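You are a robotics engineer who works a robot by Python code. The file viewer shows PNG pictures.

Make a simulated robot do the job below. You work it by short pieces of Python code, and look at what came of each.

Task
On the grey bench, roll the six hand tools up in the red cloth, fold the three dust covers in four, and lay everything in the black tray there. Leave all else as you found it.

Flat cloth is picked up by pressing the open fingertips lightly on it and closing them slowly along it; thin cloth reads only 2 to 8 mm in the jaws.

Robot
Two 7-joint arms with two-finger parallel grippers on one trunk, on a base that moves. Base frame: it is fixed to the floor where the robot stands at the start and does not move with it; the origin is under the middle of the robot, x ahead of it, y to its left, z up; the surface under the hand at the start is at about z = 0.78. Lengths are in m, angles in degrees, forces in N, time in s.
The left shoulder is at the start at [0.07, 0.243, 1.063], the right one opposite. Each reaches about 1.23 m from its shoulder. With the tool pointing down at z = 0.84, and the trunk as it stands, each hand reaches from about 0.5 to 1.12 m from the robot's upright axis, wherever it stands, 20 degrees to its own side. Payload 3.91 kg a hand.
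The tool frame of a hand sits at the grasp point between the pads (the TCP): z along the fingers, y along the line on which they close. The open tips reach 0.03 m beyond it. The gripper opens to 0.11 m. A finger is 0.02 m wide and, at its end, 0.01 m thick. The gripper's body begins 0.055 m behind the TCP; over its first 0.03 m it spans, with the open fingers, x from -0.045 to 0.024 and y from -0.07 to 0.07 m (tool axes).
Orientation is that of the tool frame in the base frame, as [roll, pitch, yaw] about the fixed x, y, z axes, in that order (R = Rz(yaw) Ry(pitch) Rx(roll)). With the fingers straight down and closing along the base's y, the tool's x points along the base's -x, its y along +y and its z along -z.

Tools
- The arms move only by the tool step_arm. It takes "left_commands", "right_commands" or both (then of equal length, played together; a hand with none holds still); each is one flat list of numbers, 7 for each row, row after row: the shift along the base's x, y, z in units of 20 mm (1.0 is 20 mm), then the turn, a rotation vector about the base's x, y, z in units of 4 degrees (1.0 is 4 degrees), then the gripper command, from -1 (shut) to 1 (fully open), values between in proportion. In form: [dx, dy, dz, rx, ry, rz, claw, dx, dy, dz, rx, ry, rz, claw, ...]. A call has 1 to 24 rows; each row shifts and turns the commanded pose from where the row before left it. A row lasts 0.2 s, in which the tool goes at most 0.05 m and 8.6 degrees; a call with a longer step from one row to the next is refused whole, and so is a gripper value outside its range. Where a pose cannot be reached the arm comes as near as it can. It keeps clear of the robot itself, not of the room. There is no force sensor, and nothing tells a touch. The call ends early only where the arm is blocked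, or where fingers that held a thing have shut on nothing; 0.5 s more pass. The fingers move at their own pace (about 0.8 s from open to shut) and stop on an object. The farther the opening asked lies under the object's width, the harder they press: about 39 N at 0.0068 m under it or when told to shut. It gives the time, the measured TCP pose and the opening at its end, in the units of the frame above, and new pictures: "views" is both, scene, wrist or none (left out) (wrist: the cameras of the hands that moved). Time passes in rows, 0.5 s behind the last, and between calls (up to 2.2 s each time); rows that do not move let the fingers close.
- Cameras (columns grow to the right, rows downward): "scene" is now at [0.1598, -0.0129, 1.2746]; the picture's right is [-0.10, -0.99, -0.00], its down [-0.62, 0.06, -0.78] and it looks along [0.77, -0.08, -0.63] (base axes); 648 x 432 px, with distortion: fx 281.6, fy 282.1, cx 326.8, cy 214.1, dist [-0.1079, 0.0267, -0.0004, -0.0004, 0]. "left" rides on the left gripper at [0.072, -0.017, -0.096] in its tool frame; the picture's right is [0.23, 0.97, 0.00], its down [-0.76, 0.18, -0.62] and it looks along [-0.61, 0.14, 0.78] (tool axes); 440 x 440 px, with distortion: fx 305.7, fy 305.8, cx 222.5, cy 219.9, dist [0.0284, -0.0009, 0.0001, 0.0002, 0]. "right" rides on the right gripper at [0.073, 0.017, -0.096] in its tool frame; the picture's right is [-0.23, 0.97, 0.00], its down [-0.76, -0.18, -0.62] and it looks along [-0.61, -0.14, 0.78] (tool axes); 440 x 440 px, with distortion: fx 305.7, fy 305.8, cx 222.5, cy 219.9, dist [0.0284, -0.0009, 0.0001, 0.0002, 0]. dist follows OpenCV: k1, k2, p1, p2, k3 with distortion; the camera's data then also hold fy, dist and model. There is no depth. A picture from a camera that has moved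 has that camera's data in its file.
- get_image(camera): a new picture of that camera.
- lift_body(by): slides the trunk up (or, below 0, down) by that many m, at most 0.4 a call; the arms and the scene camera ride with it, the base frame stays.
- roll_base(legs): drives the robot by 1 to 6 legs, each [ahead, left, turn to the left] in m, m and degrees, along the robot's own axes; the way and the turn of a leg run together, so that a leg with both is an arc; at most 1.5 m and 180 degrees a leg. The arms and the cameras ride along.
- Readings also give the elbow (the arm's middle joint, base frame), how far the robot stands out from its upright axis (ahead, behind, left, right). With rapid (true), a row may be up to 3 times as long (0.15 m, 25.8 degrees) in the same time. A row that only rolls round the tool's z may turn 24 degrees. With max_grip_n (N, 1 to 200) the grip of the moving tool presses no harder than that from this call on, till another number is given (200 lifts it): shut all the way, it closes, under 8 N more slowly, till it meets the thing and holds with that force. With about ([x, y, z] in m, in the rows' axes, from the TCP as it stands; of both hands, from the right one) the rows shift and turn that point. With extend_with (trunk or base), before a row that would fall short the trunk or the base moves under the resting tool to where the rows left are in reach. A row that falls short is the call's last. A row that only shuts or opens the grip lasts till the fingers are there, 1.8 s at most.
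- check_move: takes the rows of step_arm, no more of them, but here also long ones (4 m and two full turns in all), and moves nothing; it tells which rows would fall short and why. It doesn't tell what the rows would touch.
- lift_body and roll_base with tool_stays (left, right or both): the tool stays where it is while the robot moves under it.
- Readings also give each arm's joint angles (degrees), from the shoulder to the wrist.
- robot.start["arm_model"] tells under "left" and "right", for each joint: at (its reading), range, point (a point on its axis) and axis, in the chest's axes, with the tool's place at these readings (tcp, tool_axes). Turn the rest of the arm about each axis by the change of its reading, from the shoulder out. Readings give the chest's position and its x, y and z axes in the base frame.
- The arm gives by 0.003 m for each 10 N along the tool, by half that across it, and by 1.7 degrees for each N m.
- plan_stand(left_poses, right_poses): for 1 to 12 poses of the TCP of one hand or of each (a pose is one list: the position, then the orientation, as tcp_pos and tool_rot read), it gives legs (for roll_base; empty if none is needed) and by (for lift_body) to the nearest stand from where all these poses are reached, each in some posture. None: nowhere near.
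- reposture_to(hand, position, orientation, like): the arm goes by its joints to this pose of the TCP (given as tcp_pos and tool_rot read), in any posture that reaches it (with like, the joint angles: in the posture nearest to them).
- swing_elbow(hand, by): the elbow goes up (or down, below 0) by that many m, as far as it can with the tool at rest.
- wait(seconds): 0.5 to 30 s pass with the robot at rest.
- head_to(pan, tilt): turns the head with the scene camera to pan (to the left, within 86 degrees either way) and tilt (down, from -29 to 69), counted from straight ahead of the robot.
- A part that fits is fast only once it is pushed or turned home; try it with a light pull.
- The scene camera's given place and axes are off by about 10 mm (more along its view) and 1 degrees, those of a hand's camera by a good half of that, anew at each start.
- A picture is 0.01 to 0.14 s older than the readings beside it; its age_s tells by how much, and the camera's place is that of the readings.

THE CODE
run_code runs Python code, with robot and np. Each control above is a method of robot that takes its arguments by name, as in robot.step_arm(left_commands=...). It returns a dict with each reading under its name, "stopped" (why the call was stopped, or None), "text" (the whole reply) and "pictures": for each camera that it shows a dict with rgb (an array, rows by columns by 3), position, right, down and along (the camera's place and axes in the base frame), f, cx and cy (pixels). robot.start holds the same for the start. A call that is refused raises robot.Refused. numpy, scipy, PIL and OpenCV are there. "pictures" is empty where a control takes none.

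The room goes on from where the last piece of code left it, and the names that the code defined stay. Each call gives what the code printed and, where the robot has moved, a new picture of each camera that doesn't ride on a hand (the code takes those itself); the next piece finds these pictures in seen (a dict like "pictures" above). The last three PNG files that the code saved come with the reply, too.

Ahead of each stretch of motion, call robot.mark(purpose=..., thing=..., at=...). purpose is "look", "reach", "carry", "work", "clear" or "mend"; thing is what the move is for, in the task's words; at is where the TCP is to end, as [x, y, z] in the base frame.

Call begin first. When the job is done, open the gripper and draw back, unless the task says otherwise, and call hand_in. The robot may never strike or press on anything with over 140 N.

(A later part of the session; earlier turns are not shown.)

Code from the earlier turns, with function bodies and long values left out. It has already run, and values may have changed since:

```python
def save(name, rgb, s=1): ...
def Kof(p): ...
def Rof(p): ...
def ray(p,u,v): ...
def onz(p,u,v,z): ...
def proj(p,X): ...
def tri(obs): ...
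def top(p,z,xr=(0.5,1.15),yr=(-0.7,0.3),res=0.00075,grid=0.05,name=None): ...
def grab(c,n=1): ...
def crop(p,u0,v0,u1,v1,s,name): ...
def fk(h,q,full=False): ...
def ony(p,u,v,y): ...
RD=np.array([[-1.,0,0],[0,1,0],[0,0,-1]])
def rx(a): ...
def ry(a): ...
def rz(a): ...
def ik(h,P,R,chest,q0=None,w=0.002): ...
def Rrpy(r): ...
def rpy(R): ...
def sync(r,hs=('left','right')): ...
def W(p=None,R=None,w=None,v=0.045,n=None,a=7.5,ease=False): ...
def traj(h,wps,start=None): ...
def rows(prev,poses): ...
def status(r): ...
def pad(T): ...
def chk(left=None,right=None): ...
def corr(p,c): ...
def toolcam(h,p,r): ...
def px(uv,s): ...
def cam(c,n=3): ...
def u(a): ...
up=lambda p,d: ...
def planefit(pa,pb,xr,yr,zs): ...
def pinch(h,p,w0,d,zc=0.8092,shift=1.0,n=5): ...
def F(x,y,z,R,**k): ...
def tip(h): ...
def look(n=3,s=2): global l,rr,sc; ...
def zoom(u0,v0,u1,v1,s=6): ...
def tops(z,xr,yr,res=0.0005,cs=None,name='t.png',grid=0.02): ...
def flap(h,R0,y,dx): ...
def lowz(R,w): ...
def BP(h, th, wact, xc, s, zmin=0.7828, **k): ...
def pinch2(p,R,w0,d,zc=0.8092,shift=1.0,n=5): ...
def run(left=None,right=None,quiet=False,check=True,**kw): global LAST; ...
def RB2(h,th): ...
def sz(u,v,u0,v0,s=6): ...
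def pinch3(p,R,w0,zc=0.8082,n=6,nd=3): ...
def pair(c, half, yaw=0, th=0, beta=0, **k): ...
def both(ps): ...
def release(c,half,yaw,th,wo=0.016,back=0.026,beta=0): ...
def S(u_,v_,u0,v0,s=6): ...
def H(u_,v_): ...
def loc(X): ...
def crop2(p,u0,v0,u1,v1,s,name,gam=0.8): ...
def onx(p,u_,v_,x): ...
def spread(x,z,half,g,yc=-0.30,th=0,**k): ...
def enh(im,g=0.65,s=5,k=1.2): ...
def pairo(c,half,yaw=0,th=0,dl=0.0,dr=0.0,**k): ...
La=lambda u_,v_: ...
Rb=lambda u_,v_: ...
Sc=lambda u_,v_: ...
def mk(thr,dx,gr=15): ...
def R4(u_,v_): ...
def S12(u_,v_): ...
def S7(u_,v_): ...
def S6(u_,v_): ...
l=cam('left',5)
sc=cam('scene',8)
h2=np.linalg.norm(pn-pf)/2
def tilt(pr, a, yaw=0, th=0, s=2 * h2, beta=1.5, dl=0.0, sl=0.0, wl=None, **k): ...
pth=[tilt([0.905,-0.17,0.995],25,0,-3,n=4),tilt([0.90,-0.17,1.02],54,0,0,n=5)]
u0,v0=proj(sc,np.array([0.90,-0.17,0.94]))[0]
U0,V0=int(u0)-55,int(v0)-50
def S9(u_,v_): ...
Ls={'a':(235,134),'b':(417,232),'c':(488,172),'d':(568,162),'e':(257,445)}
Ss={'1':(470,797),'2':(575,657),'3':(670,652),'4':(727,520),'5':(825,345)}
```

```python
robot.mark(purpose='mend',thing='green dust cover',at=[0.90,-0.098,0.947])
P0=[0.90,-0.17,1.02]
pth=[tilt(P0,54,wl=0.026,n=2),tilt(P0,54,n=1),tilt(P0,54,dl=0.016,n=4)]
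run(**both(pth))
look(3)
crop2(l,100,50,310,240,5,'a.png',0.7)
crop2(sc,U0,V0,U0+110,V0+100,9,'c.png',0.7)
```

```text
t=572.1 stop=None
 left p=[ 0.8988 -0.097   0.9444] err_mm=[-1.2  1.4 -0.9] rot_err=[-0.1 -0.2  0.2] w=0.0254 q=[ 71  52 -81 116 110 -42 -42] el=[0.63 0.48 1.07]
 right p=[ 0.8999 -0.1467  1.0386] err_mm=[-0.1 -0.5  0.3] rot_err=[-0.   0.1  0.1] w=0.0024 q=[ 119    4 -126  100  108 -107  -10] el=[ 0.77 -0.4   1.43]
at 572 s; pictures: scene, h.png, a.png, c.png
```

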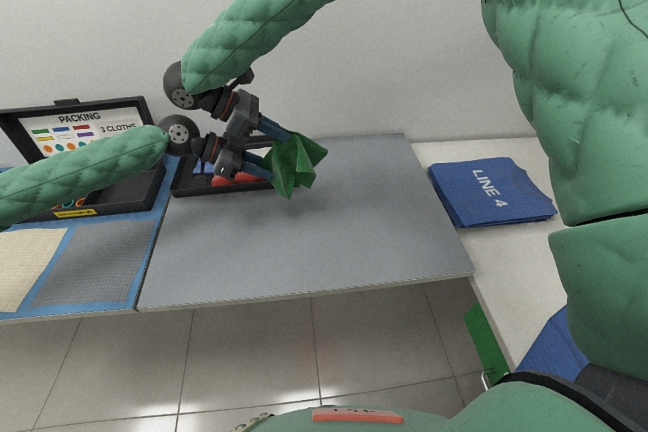

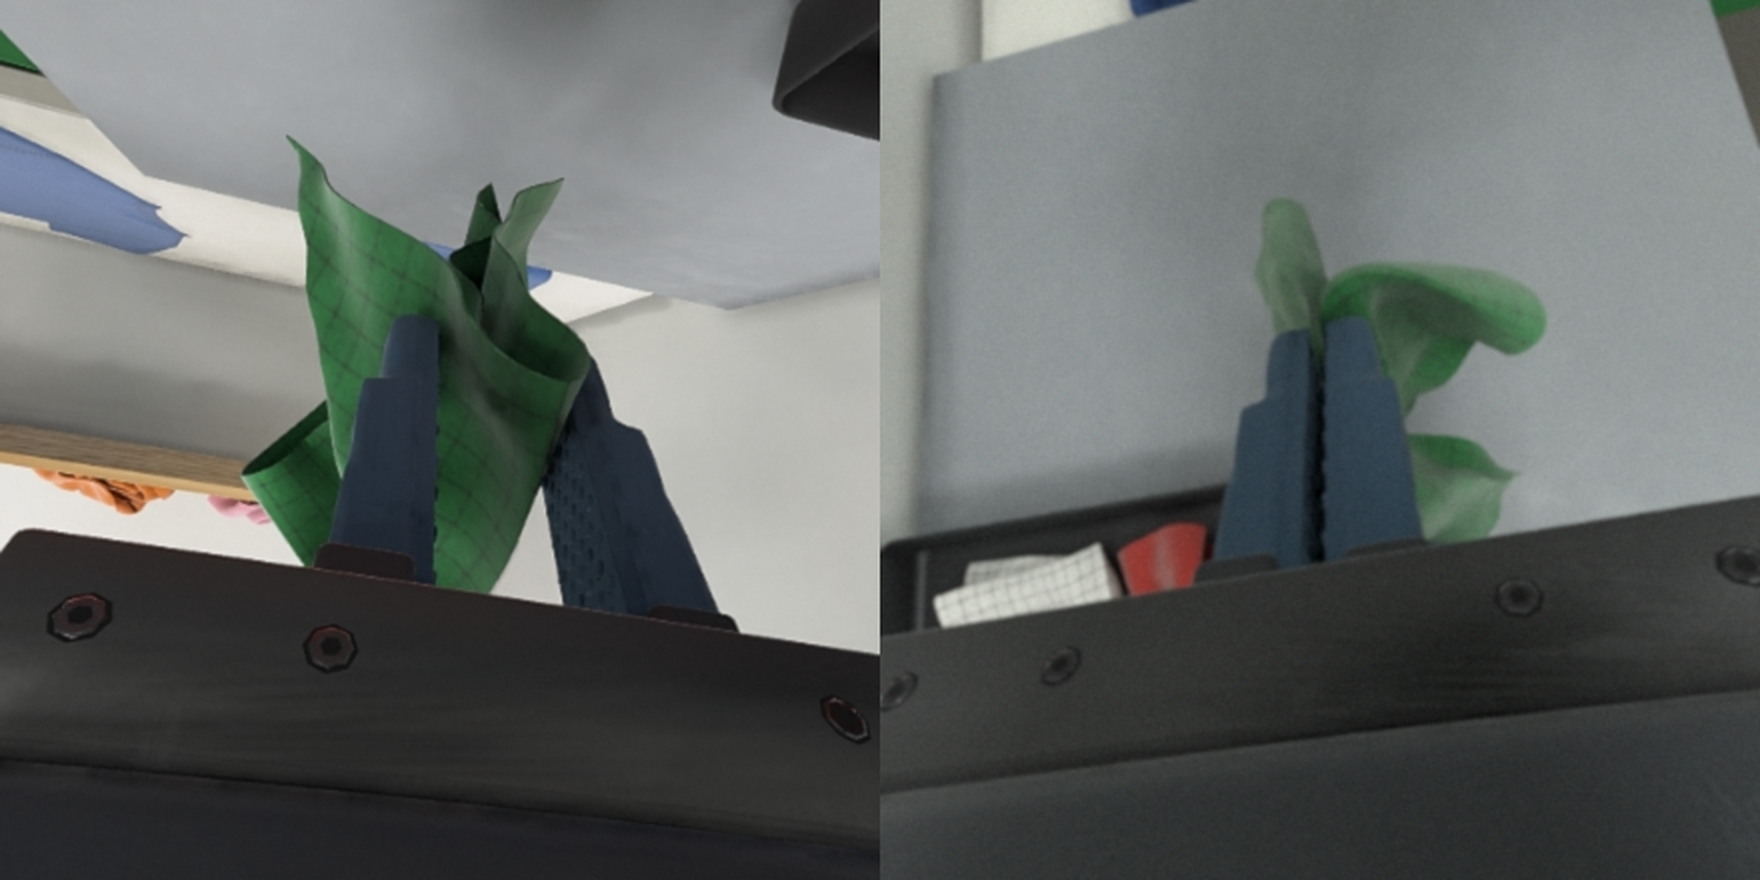

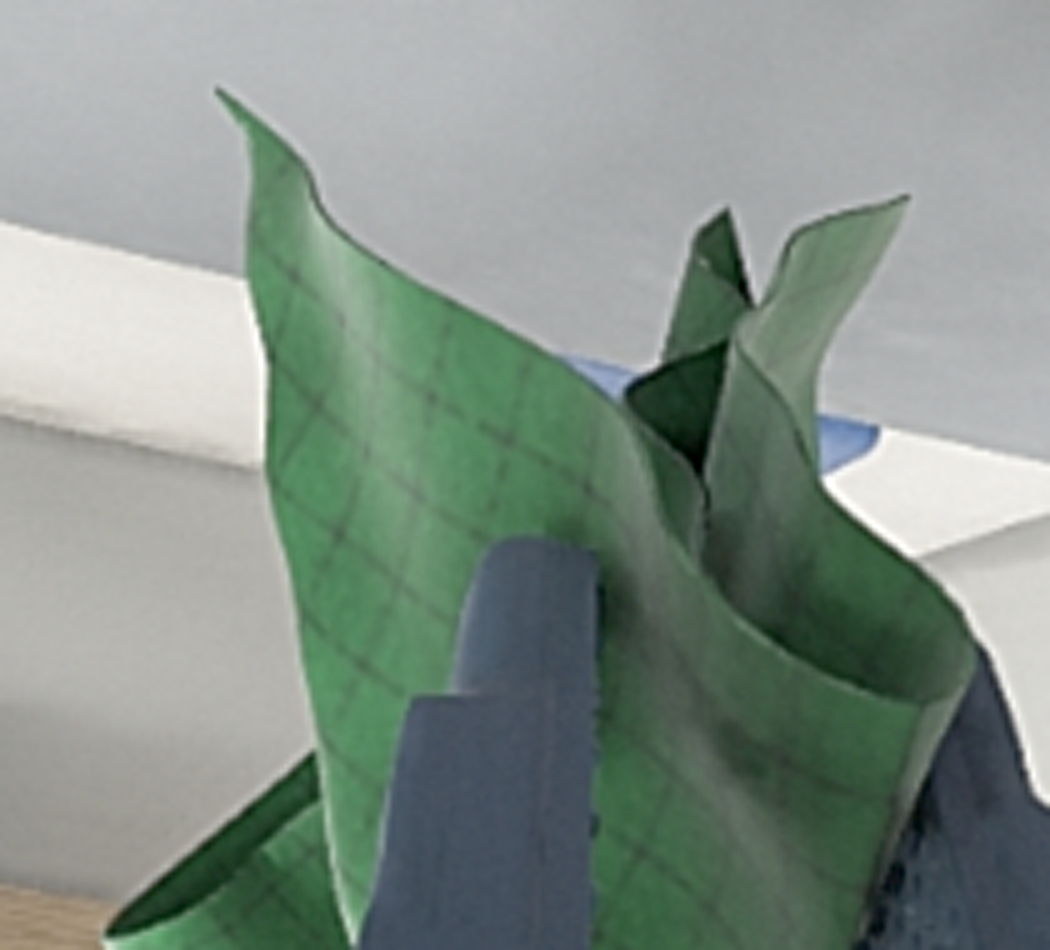

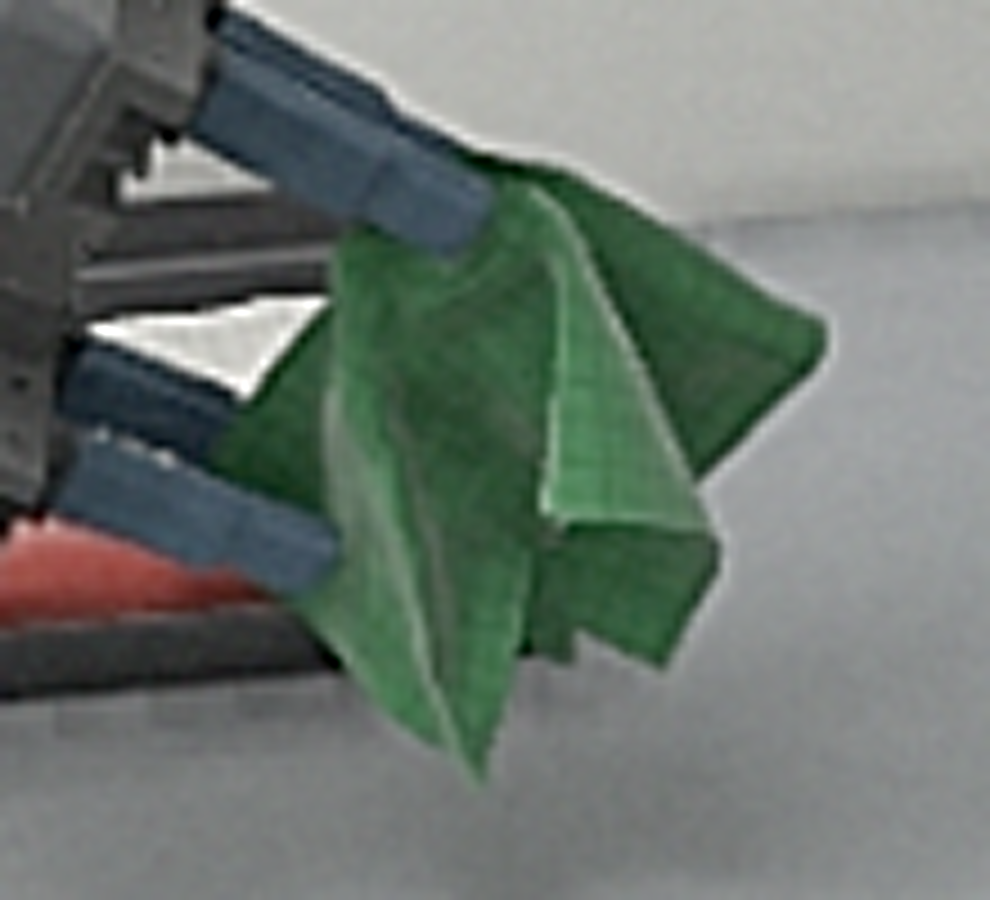

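```python
robot.mark(purpose='mend',thing='green dust cover',at=[0.90,-0.11,0.937])
pth=[tilt(P0,54,dl=0.030,sl=-0.002,n=3),tilt(P0,54,dl=0.030,sl=-0.002,wl=0.0,n=3),tilt(P0,54,dl=0.030,sl=-0.002,n=3)]
run(**both(pth))
look(3)
crop2(l,100,50,310,240,5,'a.png',0.7)
crop2(sc,U0,V0,U0+110,V0+100,9,'c.png',0.7)
```

```text
t=575.4 stop=None
 left p=[ 0.899  -0.1094  0.9382] err_mm=[-1.   1.7 -0.7] rot_err=[-0.   0.1 -0.2] w=0.0030 q=[ 72  50 -82 115 110 -42 -42] el=[0.64 0.48 1.07]
 right p=[ 0.8999 -0.1467  1.0386] err_mm=[-0.1 -0.5  0.3] rot_err=[-0.   0.1  0.1] w=0.0024 q=[ 119    4 -126  100  108 -107  -10] el=[ 0.77 -0.4   1.43]
at 575 s; pictures: scene, h.png, a.png, c.png
```

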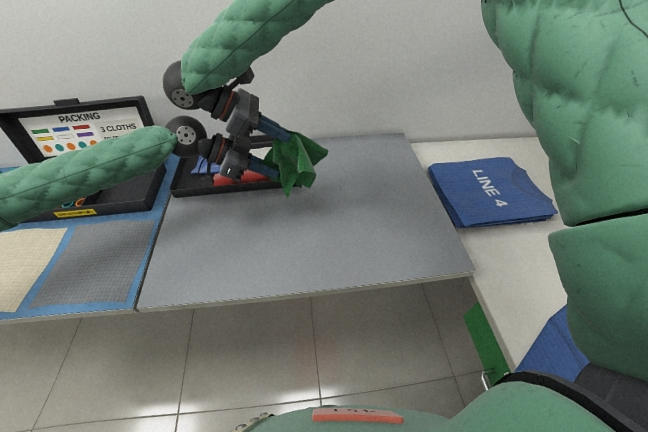

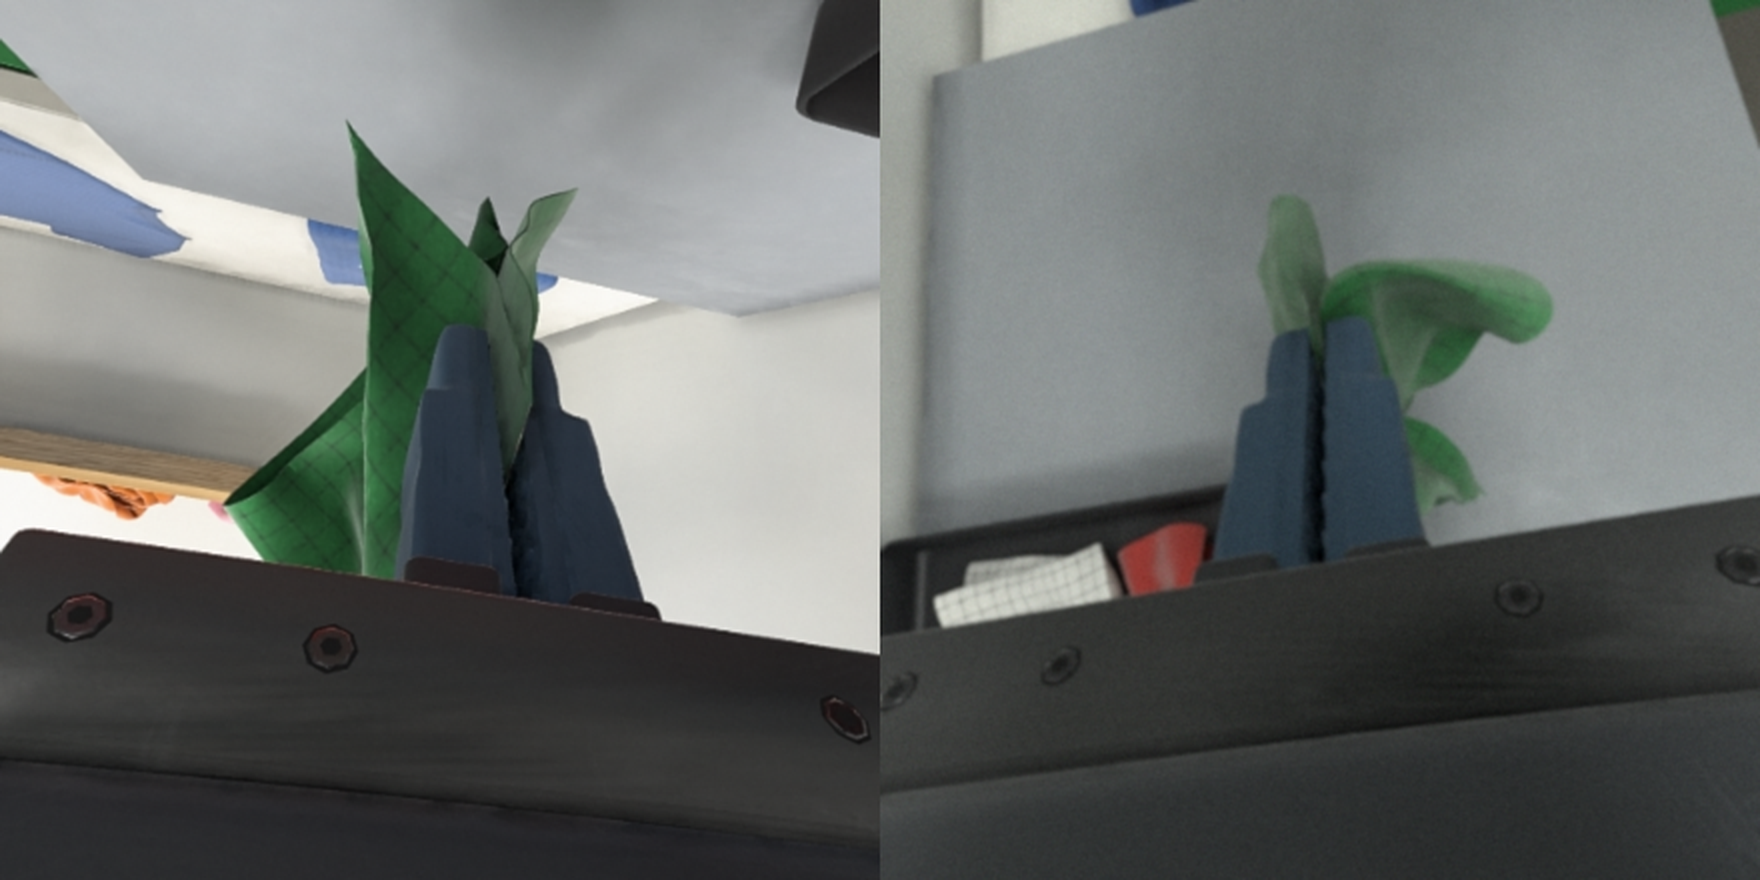

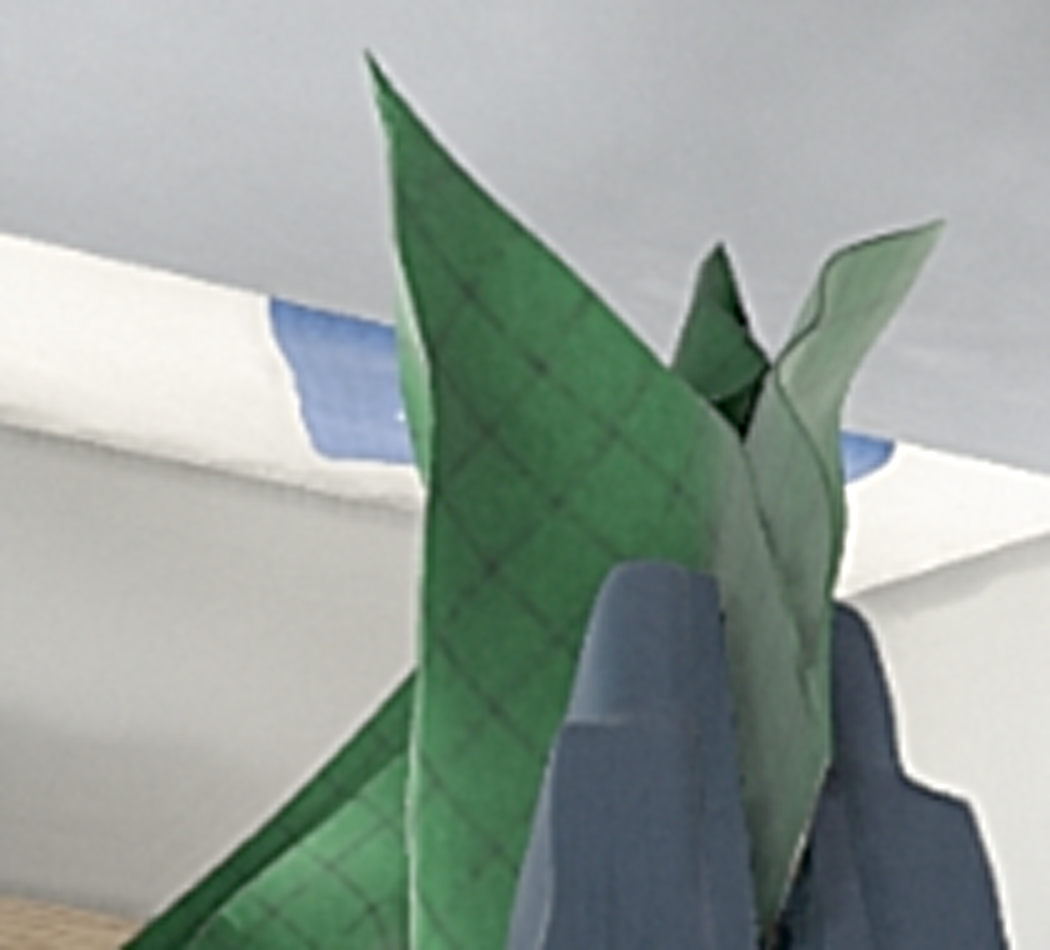

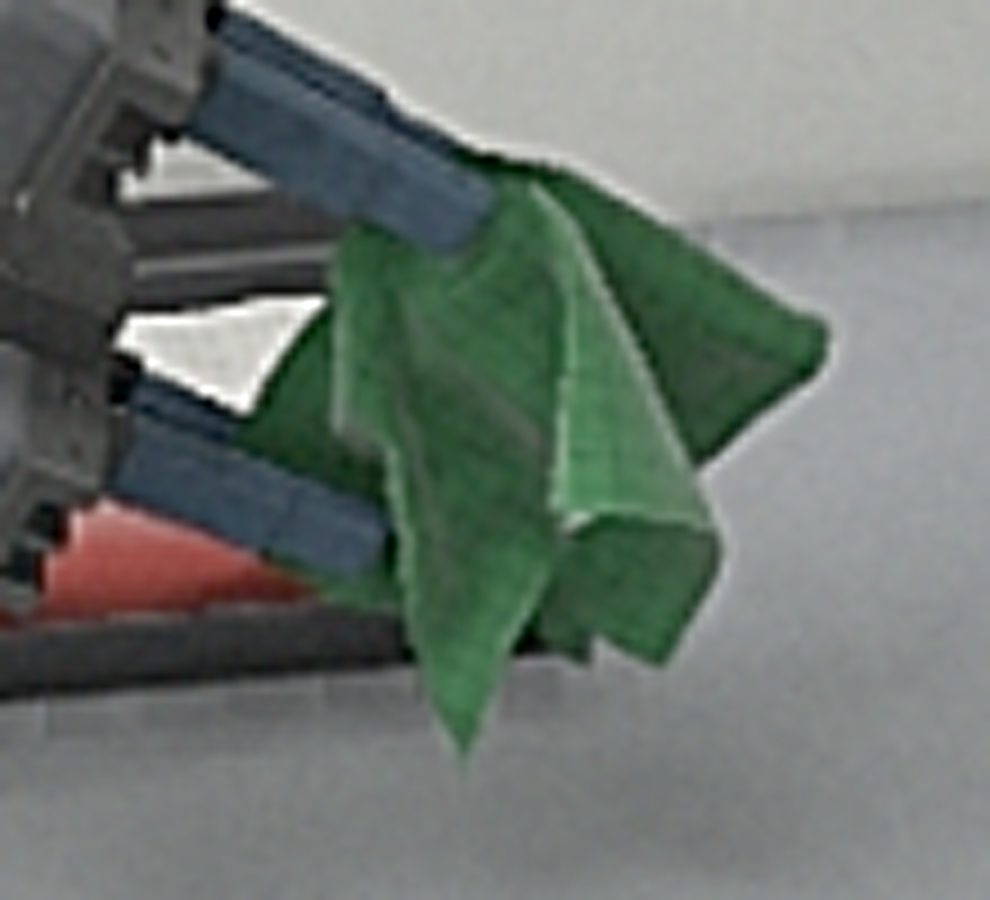

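```python
robot.mark(purpose='carry',thing='green dust cover',at=[0.92,-0.11,1.0])
pth=[tilt([0.905,-0.165,1.0],26,0,-3,dl=0.028,sl=-0.001,n=4),tilt([0.92,-0.16,0.985],0,0,-6,dl=0.026,sl=0.0,n=4)]
run(**both(pth))
look(3)
u0,v0=proj(sc,np.array([0.92,-0.11,0.93]))[0]; U0,V0=int(u0)-55,int(v0)-50
crop2(sc,U0,V0,U0+110,V0+100,9,'c.png',0.7)
```

```text
t=577.6 stop=None
 left p=[ 0.9184 -0.0551  0.9886] err_mm=[-1.2  2.6 -0.4] rot_err=[ 0.1  0.  -0.2] w=0.0030 q=[ 96  42 -97 116  87 -82 -16] el=[0.71 0.41 1.23]
 right p=[ 0.9168 -0.161   1.0151] err_mm=[-0.1 -0.2  0.3] rot_err=[-0.2  0.1 -0.1] w=0.0024 q=[ 112   28 -113  112   98  -69  -10] el=[ 0.75 -0.62  1.36]
at 579 s; pictures: scene, h.png, c.png
```

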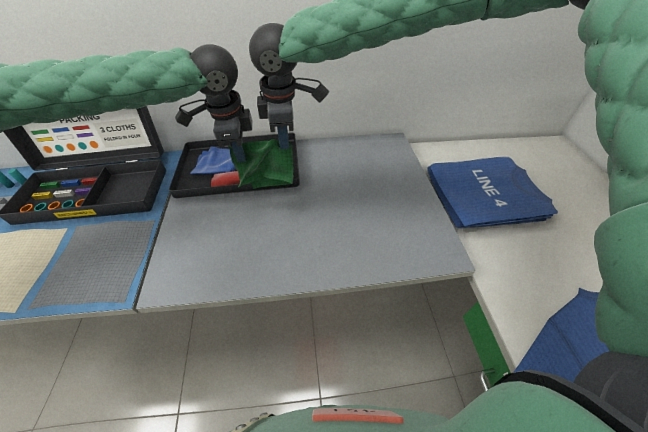

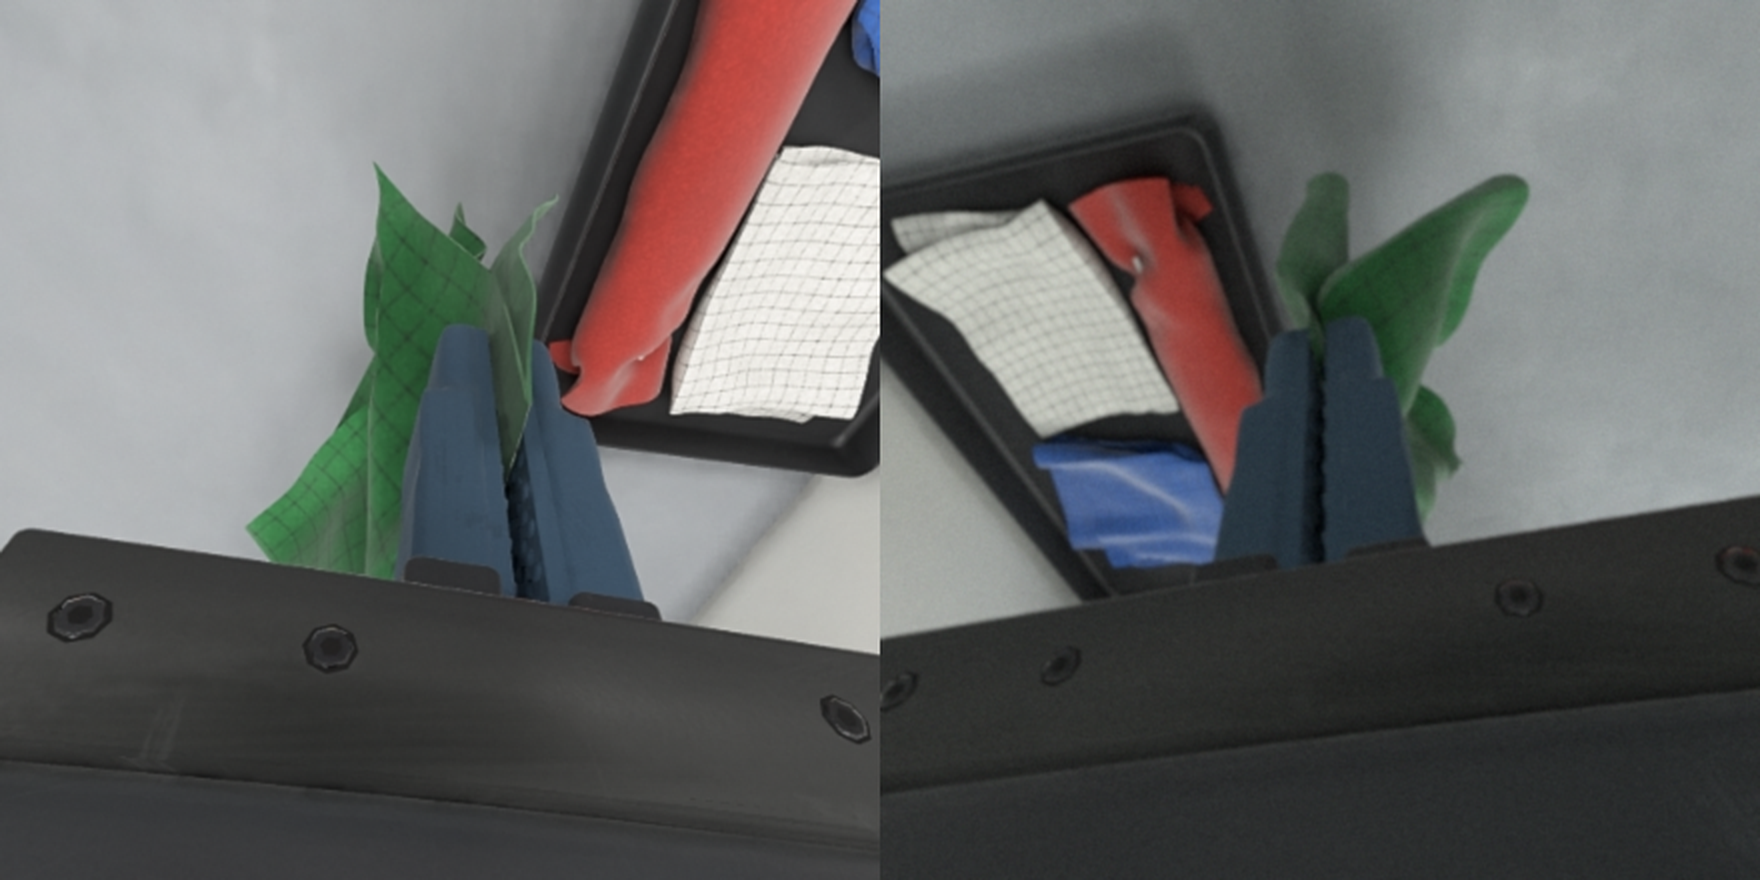

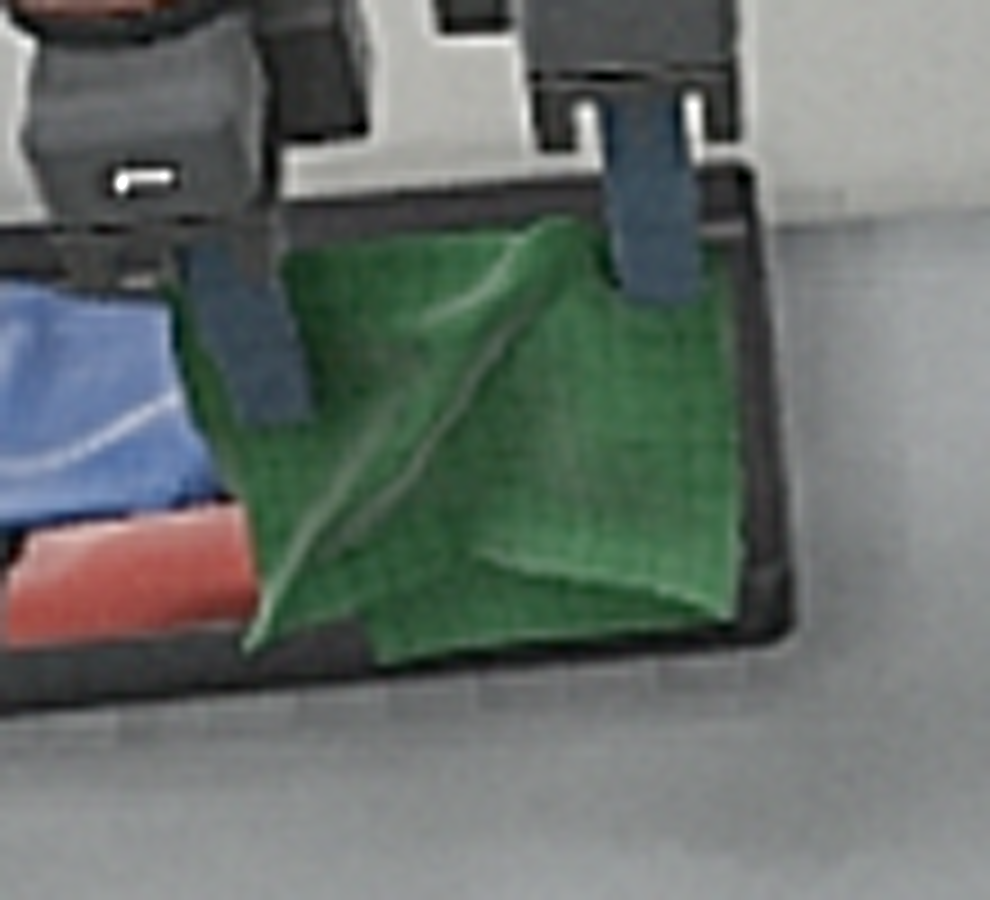

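```python
def tl(x,z,th,lx=None,lz=None,yr=-0.150,w=None,**k):
    if w is not None: k['w']=w
    q=tilt([x,yr,z],0,0,th,dl=0.026,**k)
    if lx is not None:
        R_=q['left']['R']; q['left']['p']=np.array([lx,yr+2*h2,lz])-0.03*R_[:,2]
    return q
robot.mark(purpose='carry',thing='green dust cover',at=[1.10,-0.10,0.835])
pth=[tl(1.0,0.975,-14,yr=-0.155,n=3),tl(1.10,0.96,-21,n=4),tl(1.16,0.935,-27,n=3),tl(1.190,0.912,-32,n=3),tl(1.188,0.895,-35,n=2),tl(1.165,0.890,-36,n=2),tl(1.138,0.880,-37,n=2),tl(1.116,0.862,-39,n=2),tl(1.096,0.843,-41,1.116,0.828,n=2),tl(1.088,0.830,-42,1.111,0.820,n=2),tl(1.102,0.818,-41,1.126,0.812,n=2),tl(1.114,0.811,-40,1.139,0.808,n=2)]
run(**both(pth))
look(3)
u0,v0=proj(sc,np.array([1.15,-0.09,0.80]))[0]; U0,V0=int(u0)-50,int(v0)-40
crop2(sc,U0,V0,U0+100,V0+80,10,'c.png',0.7)
```

```text
t=585.5 stop=None
 left p=[ 1.1196 -0.0458  0.8301] err_mm=[-0.1  1.2 -0.9] rot_err=[ 0.1 -0.1 -0.2] w=0.0030 q=[  84   36 -103   98   41  -59  -10] el=[0.74 0.37 1.13]
 right p=[ 1.0941 -0.1505  0.8332] err_mm=[-0.6  0.3 -0.8] rot_err=[ 0.3 -0.2 -0.3] w=0.0024 q=[  99   20 -124   97   46  -55   11] el=[ 0.8  -0.56  1.24]
at 586 s; pictures: scene, h.png, c.png
```

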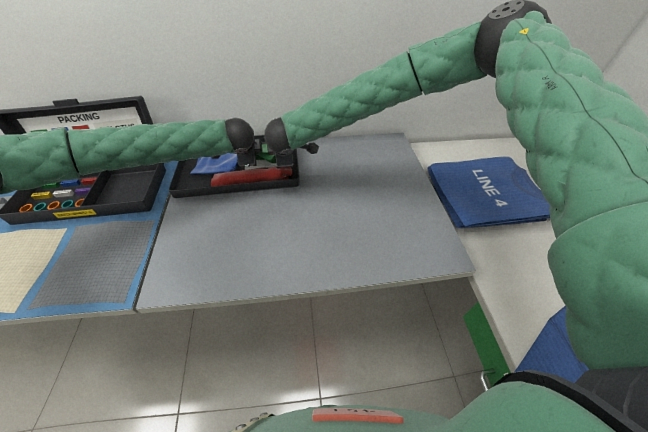

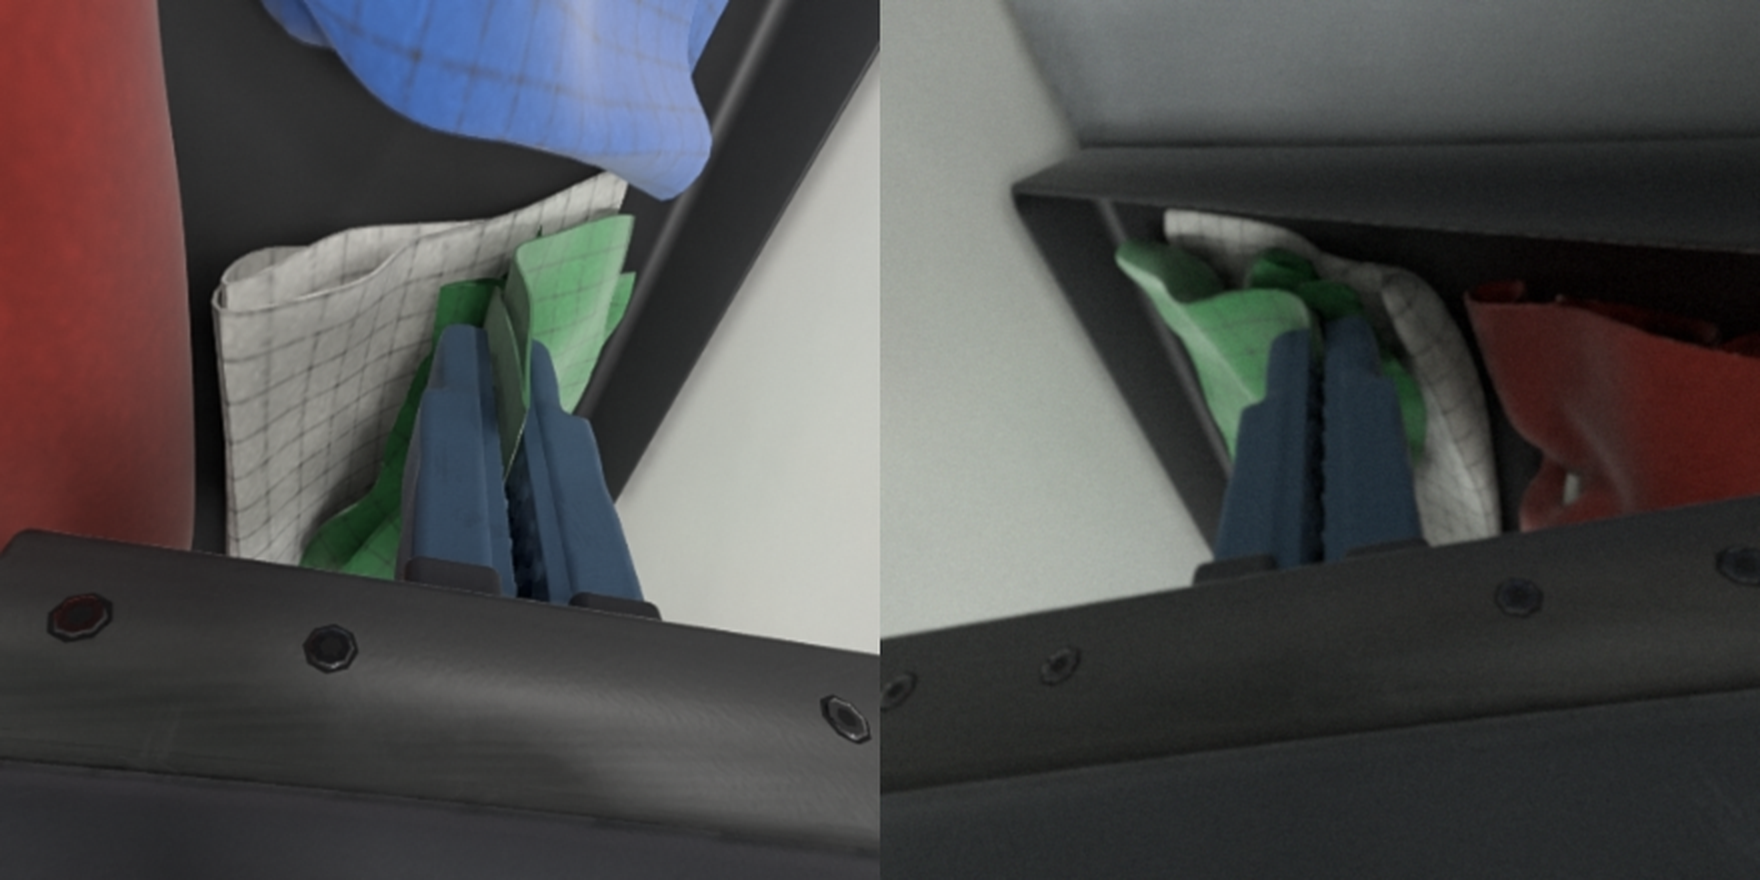

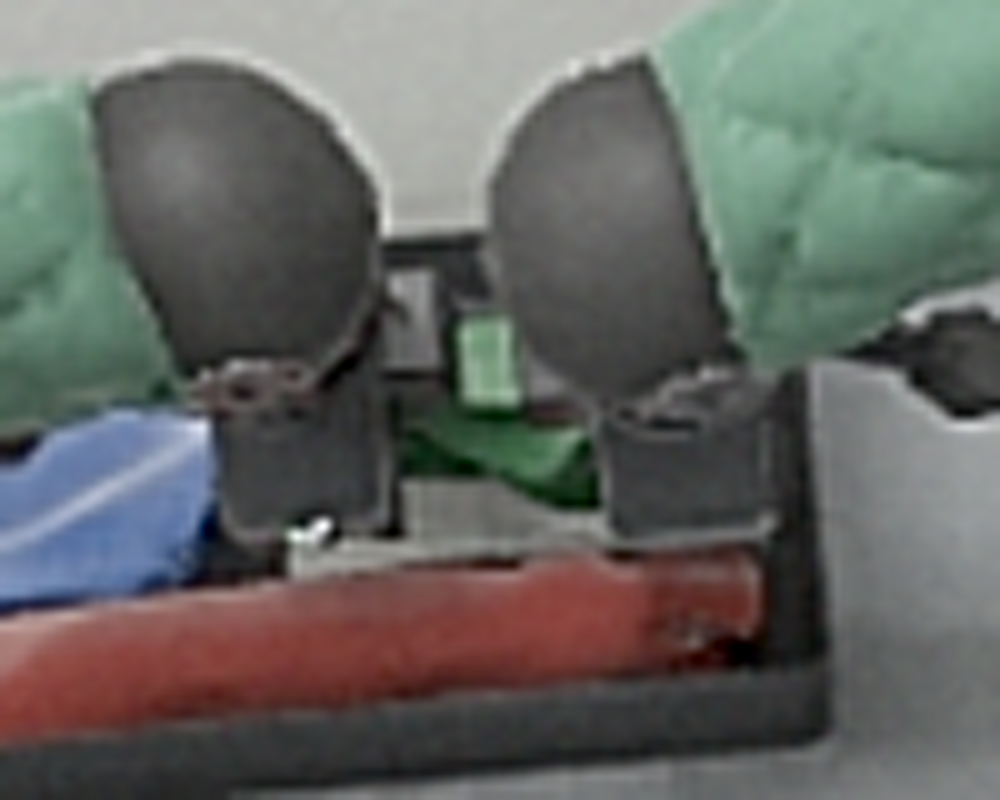

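```python
l=cam('left',6); rr=cam('right',10)
crop2(l,190,80,340,200,7,'a.png',0.6)
crop2(rr,100,90,290,240,6,'b.png',0.5)
for nm,uv in dict(top=(632,216),inner=(635,272),low1=(440,285),low2=(495,280),m=(540,230),wc=(625,175)).items():
    print(nm,np.round(onz(*H(*uv),0.792),3),np.round(onz(*H(*uv),0.802),3))
for nm,uv in dict(top=(1118,250),low=(1285,252),low2=(1355,295),wc=(1165,212)).items():
    print(nm,np.round(onz(*H(*uv),0.792),3),np.round(onz(*H(*uv),0.805),3))
```

```text
top [ 1.2   -0.02   0.792] [ 1.183 -0.015  0.802]
inner [ 1.216 -0.039  0.792] [ 1.197 -0.032  0.802]
low1 [ 1.132 -0.032  0.792] [ 1.122 -0.026  0.802]
low2 [ 1.151 -0.033  0.792] [ 1.139 -0.027  0.802]
m [ 1.162 -0.021  0.792] [ 1.149 -0.016  0.802]
wc [ 1.189 -0.009  0.792] [ 1.173 -0.005  0.802]
top [ 1.229 -0.16   0.792] [ 1.203 -0.168  0.805]
low [ 1.139 -0.167  0.792] [ 1.123 -0.175  0.805]
low2 [ 1.117 -0.157  0.792] [ 1.104 -0.167  0.805]
wc [ 1.188 -0.176  0.792] [ 1.167 -0.183  0.805]
at 586 s; pictures: a.png, b.png
```

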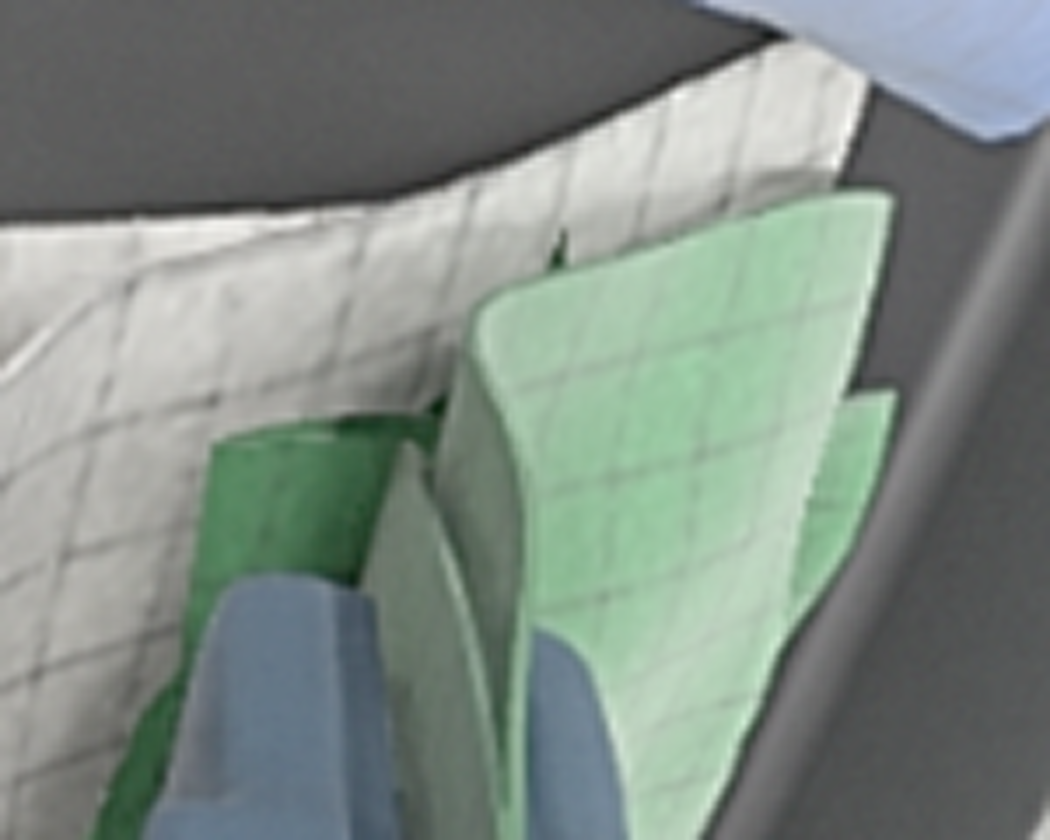

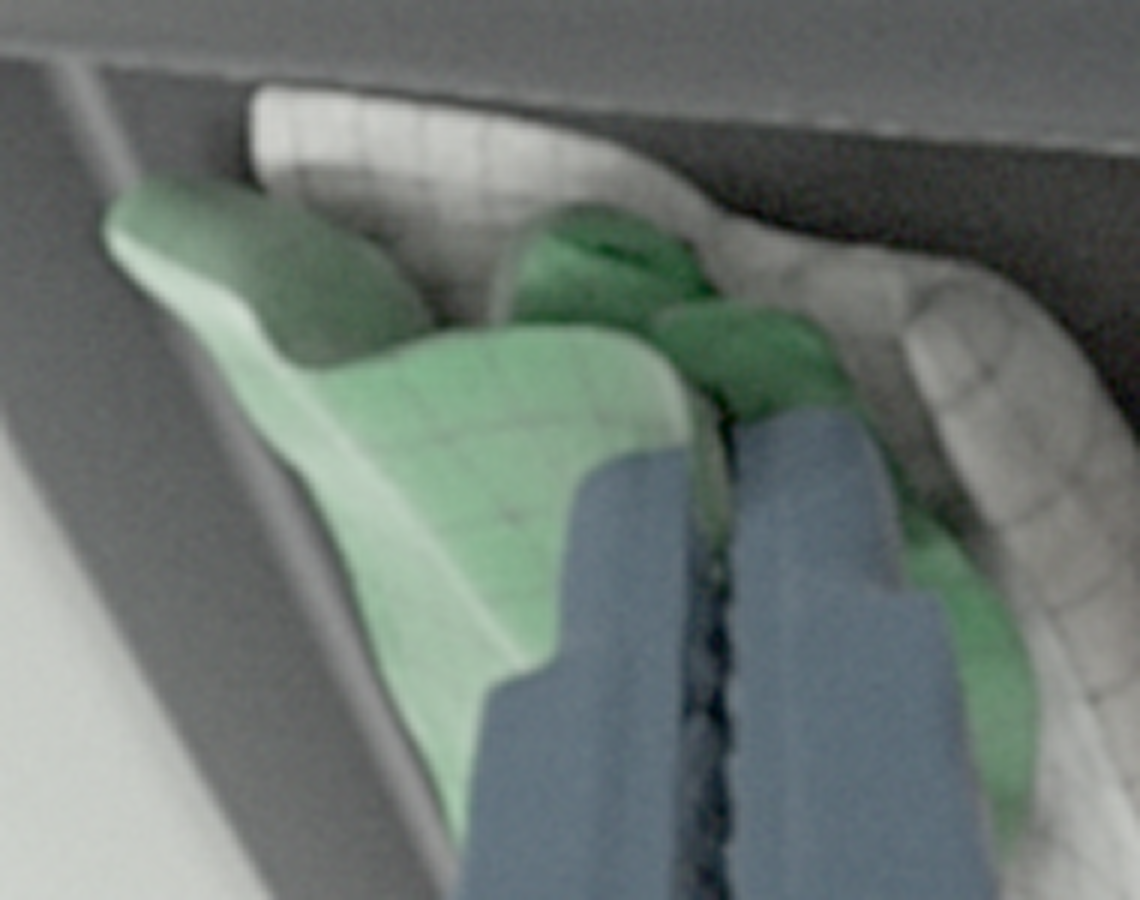

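```python
robot.mark(purpose='mend',thing='green dust cover',at=[1.185,-0.10,0.925])
pth=[tl(1.12,0.85,-41,1.141,0.835,n=2),tl(1.15,0.905,-44,1.168,0.887,n=3),tl(1.19,0.915,-47,1.204,0.895,n=3),tl(1.208,0.903,-48,1.219,0.883,n=3)]
run(**both(pth))
look(3)
```

```text
t=588.7 stop=None
 left p=[ 1.1961 -0.0452  0.9026] err_mm=[-0.6  1.8 -0.5] rot_err=[ 0.3  0.1 -0.2] w=0.0030 q=[  88   33 -102   91   39  -56  -12] el=[0.75 0.35 1.16]
 right p=[ 1.1857 -0.1511  0.9231] err_mm=[-0.  -0.3  0. ] rot_err=[-0.1  0.1  0.1] w=0.0024 q=[ 102   18 -122   89   47  -52    5] el=[ 0.8  -0.54  1.28]
at 589 s; pictures: scene, h.png
```

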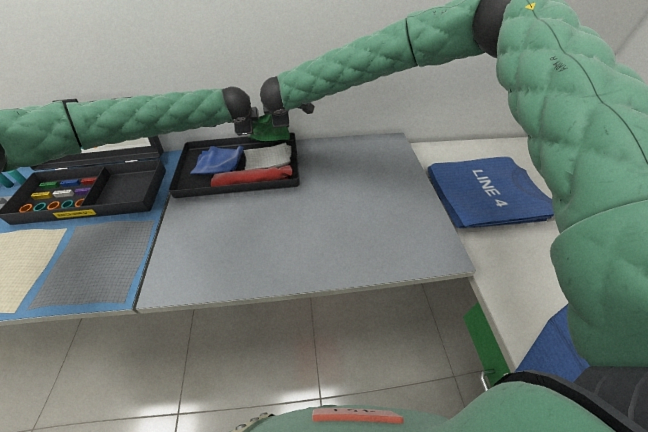

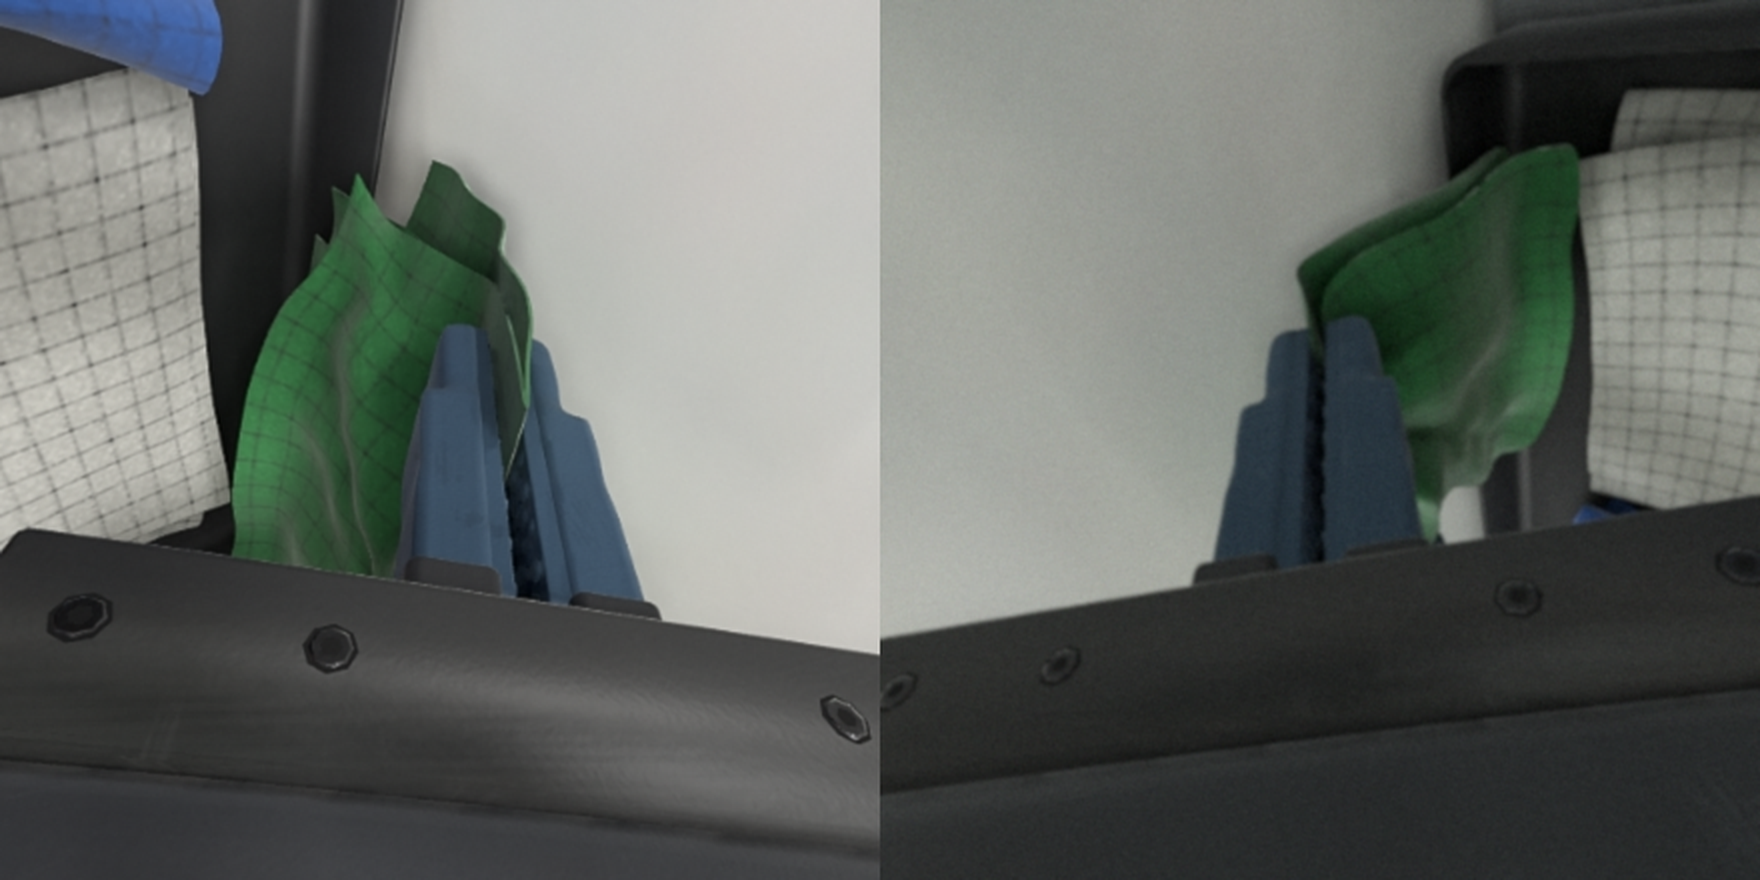

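```python
sc=cam('scene',8)
crop2(sc,235,100,315,170,12,'c.png',0.6)
def ony(p,u_,v_,y):
    d=ray(p,u_,v_); o=np.array(p['position']); return o+d*(y-o[1])/d[1]
for nm,uv,y in [('a',(358,174),-0.026),('b',(333,188),-0.04),('b2',(317,236),-0.055),('d',(433,162),-0.022),('mid',(238,450),-0.11)]:
    print(nm,np.round(ony(*H(*uv),y),3))
for nm,uv,y in [('low',(1570,148),-0.165),('up',(1500,150),-0.163),('mid',(1570,330),-0.12)]:
    print(nm,np.round(ony(*H(*uv),y),3))
```

```text
a [ 1.231 -0.026  0.817]
b [ 1.244 -0.04   0.793]
b2 [ 1.238 -0.055  0.793]
d [ 1.254 -0.022  0.823]
mid [ 1.194 -0.11   0.817]
low [ 1.203 -0.165  0.804]
up [ 1.228 -0.163  0.802]
mid [ 1.188 -0.12   0.826]
at 589 s; pictures: c.png
```

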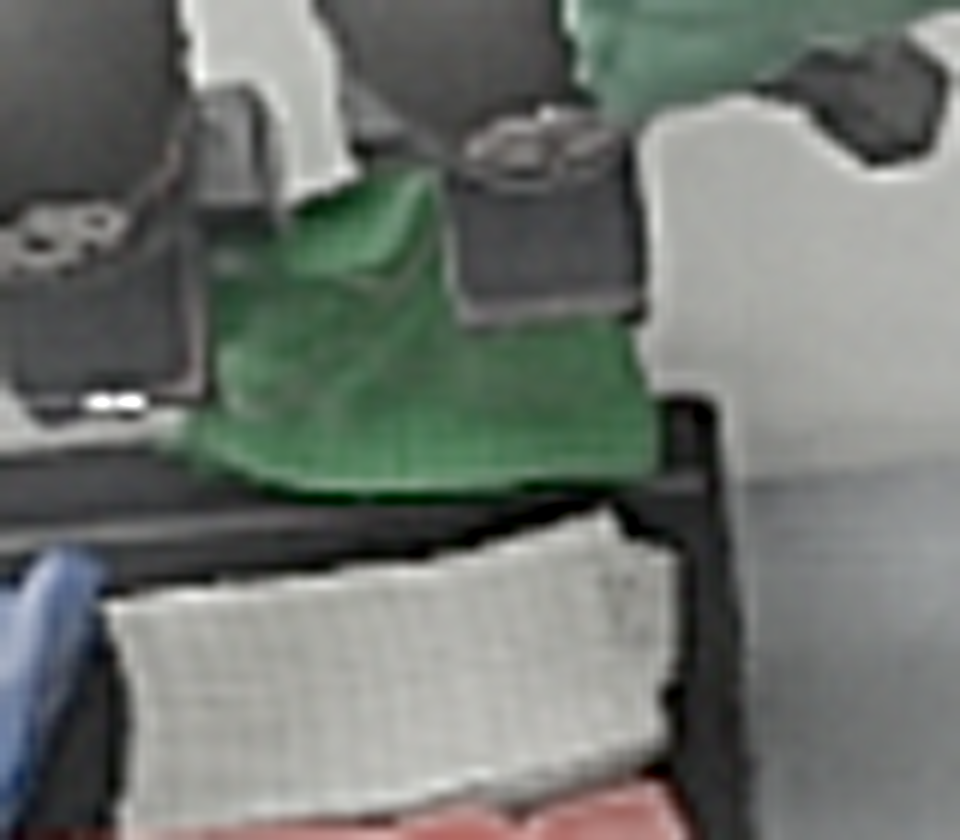

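```python
robot.mark(purpose='carry',thing='green dust cover',at=[1.10,-0.10,0.835])
pth=[tl(1.206,0.885,-48,1.217,0.865,n=2),tl(1.198,0.875,-47,1.211,0.855,n=2),tl(1.172,0.871,-46,1.188,0.851,n=3),tl(1.146,0.861,-44,1.164,0.843,n=2),tl(1.126,0.843,-42,1.147,0.829,n=2),tl(1.113,0.824,-41,1.137,0.816,n=2),tl(1.111,0.812,-40,1.136,0.808,n=2)]
run(**both(pth))
look(4)
crop2(l,190,80,340,200,7,'a.png',0.6)
crop2(rr,100,90,290,240,6,'b.png',0.5)
```

```text
t=592.6 stop=None
 left p=[ 1.1158 -0.045   0.83  ] err_mm=[-0.9  2.  -1. ] rot_err=[ 0.2 -0.2 -0.2] w=0.0030 q=[  84   36 -103   98   41  -60  -10] el=[0.74 0.37 1.13]
 right p=[ 1.092  -0.1509  0.8357] err_mm=[ 0.3 -0.1  0.7] rot_err=[ 0.4 -0.2  0. ] w=0.0024 q=[  99   20 -124   98   46  -55   11] el=[ 0.8  -0.56  1.25]
at 593 s; pictures: scene, h.png, a.png, b.png
```

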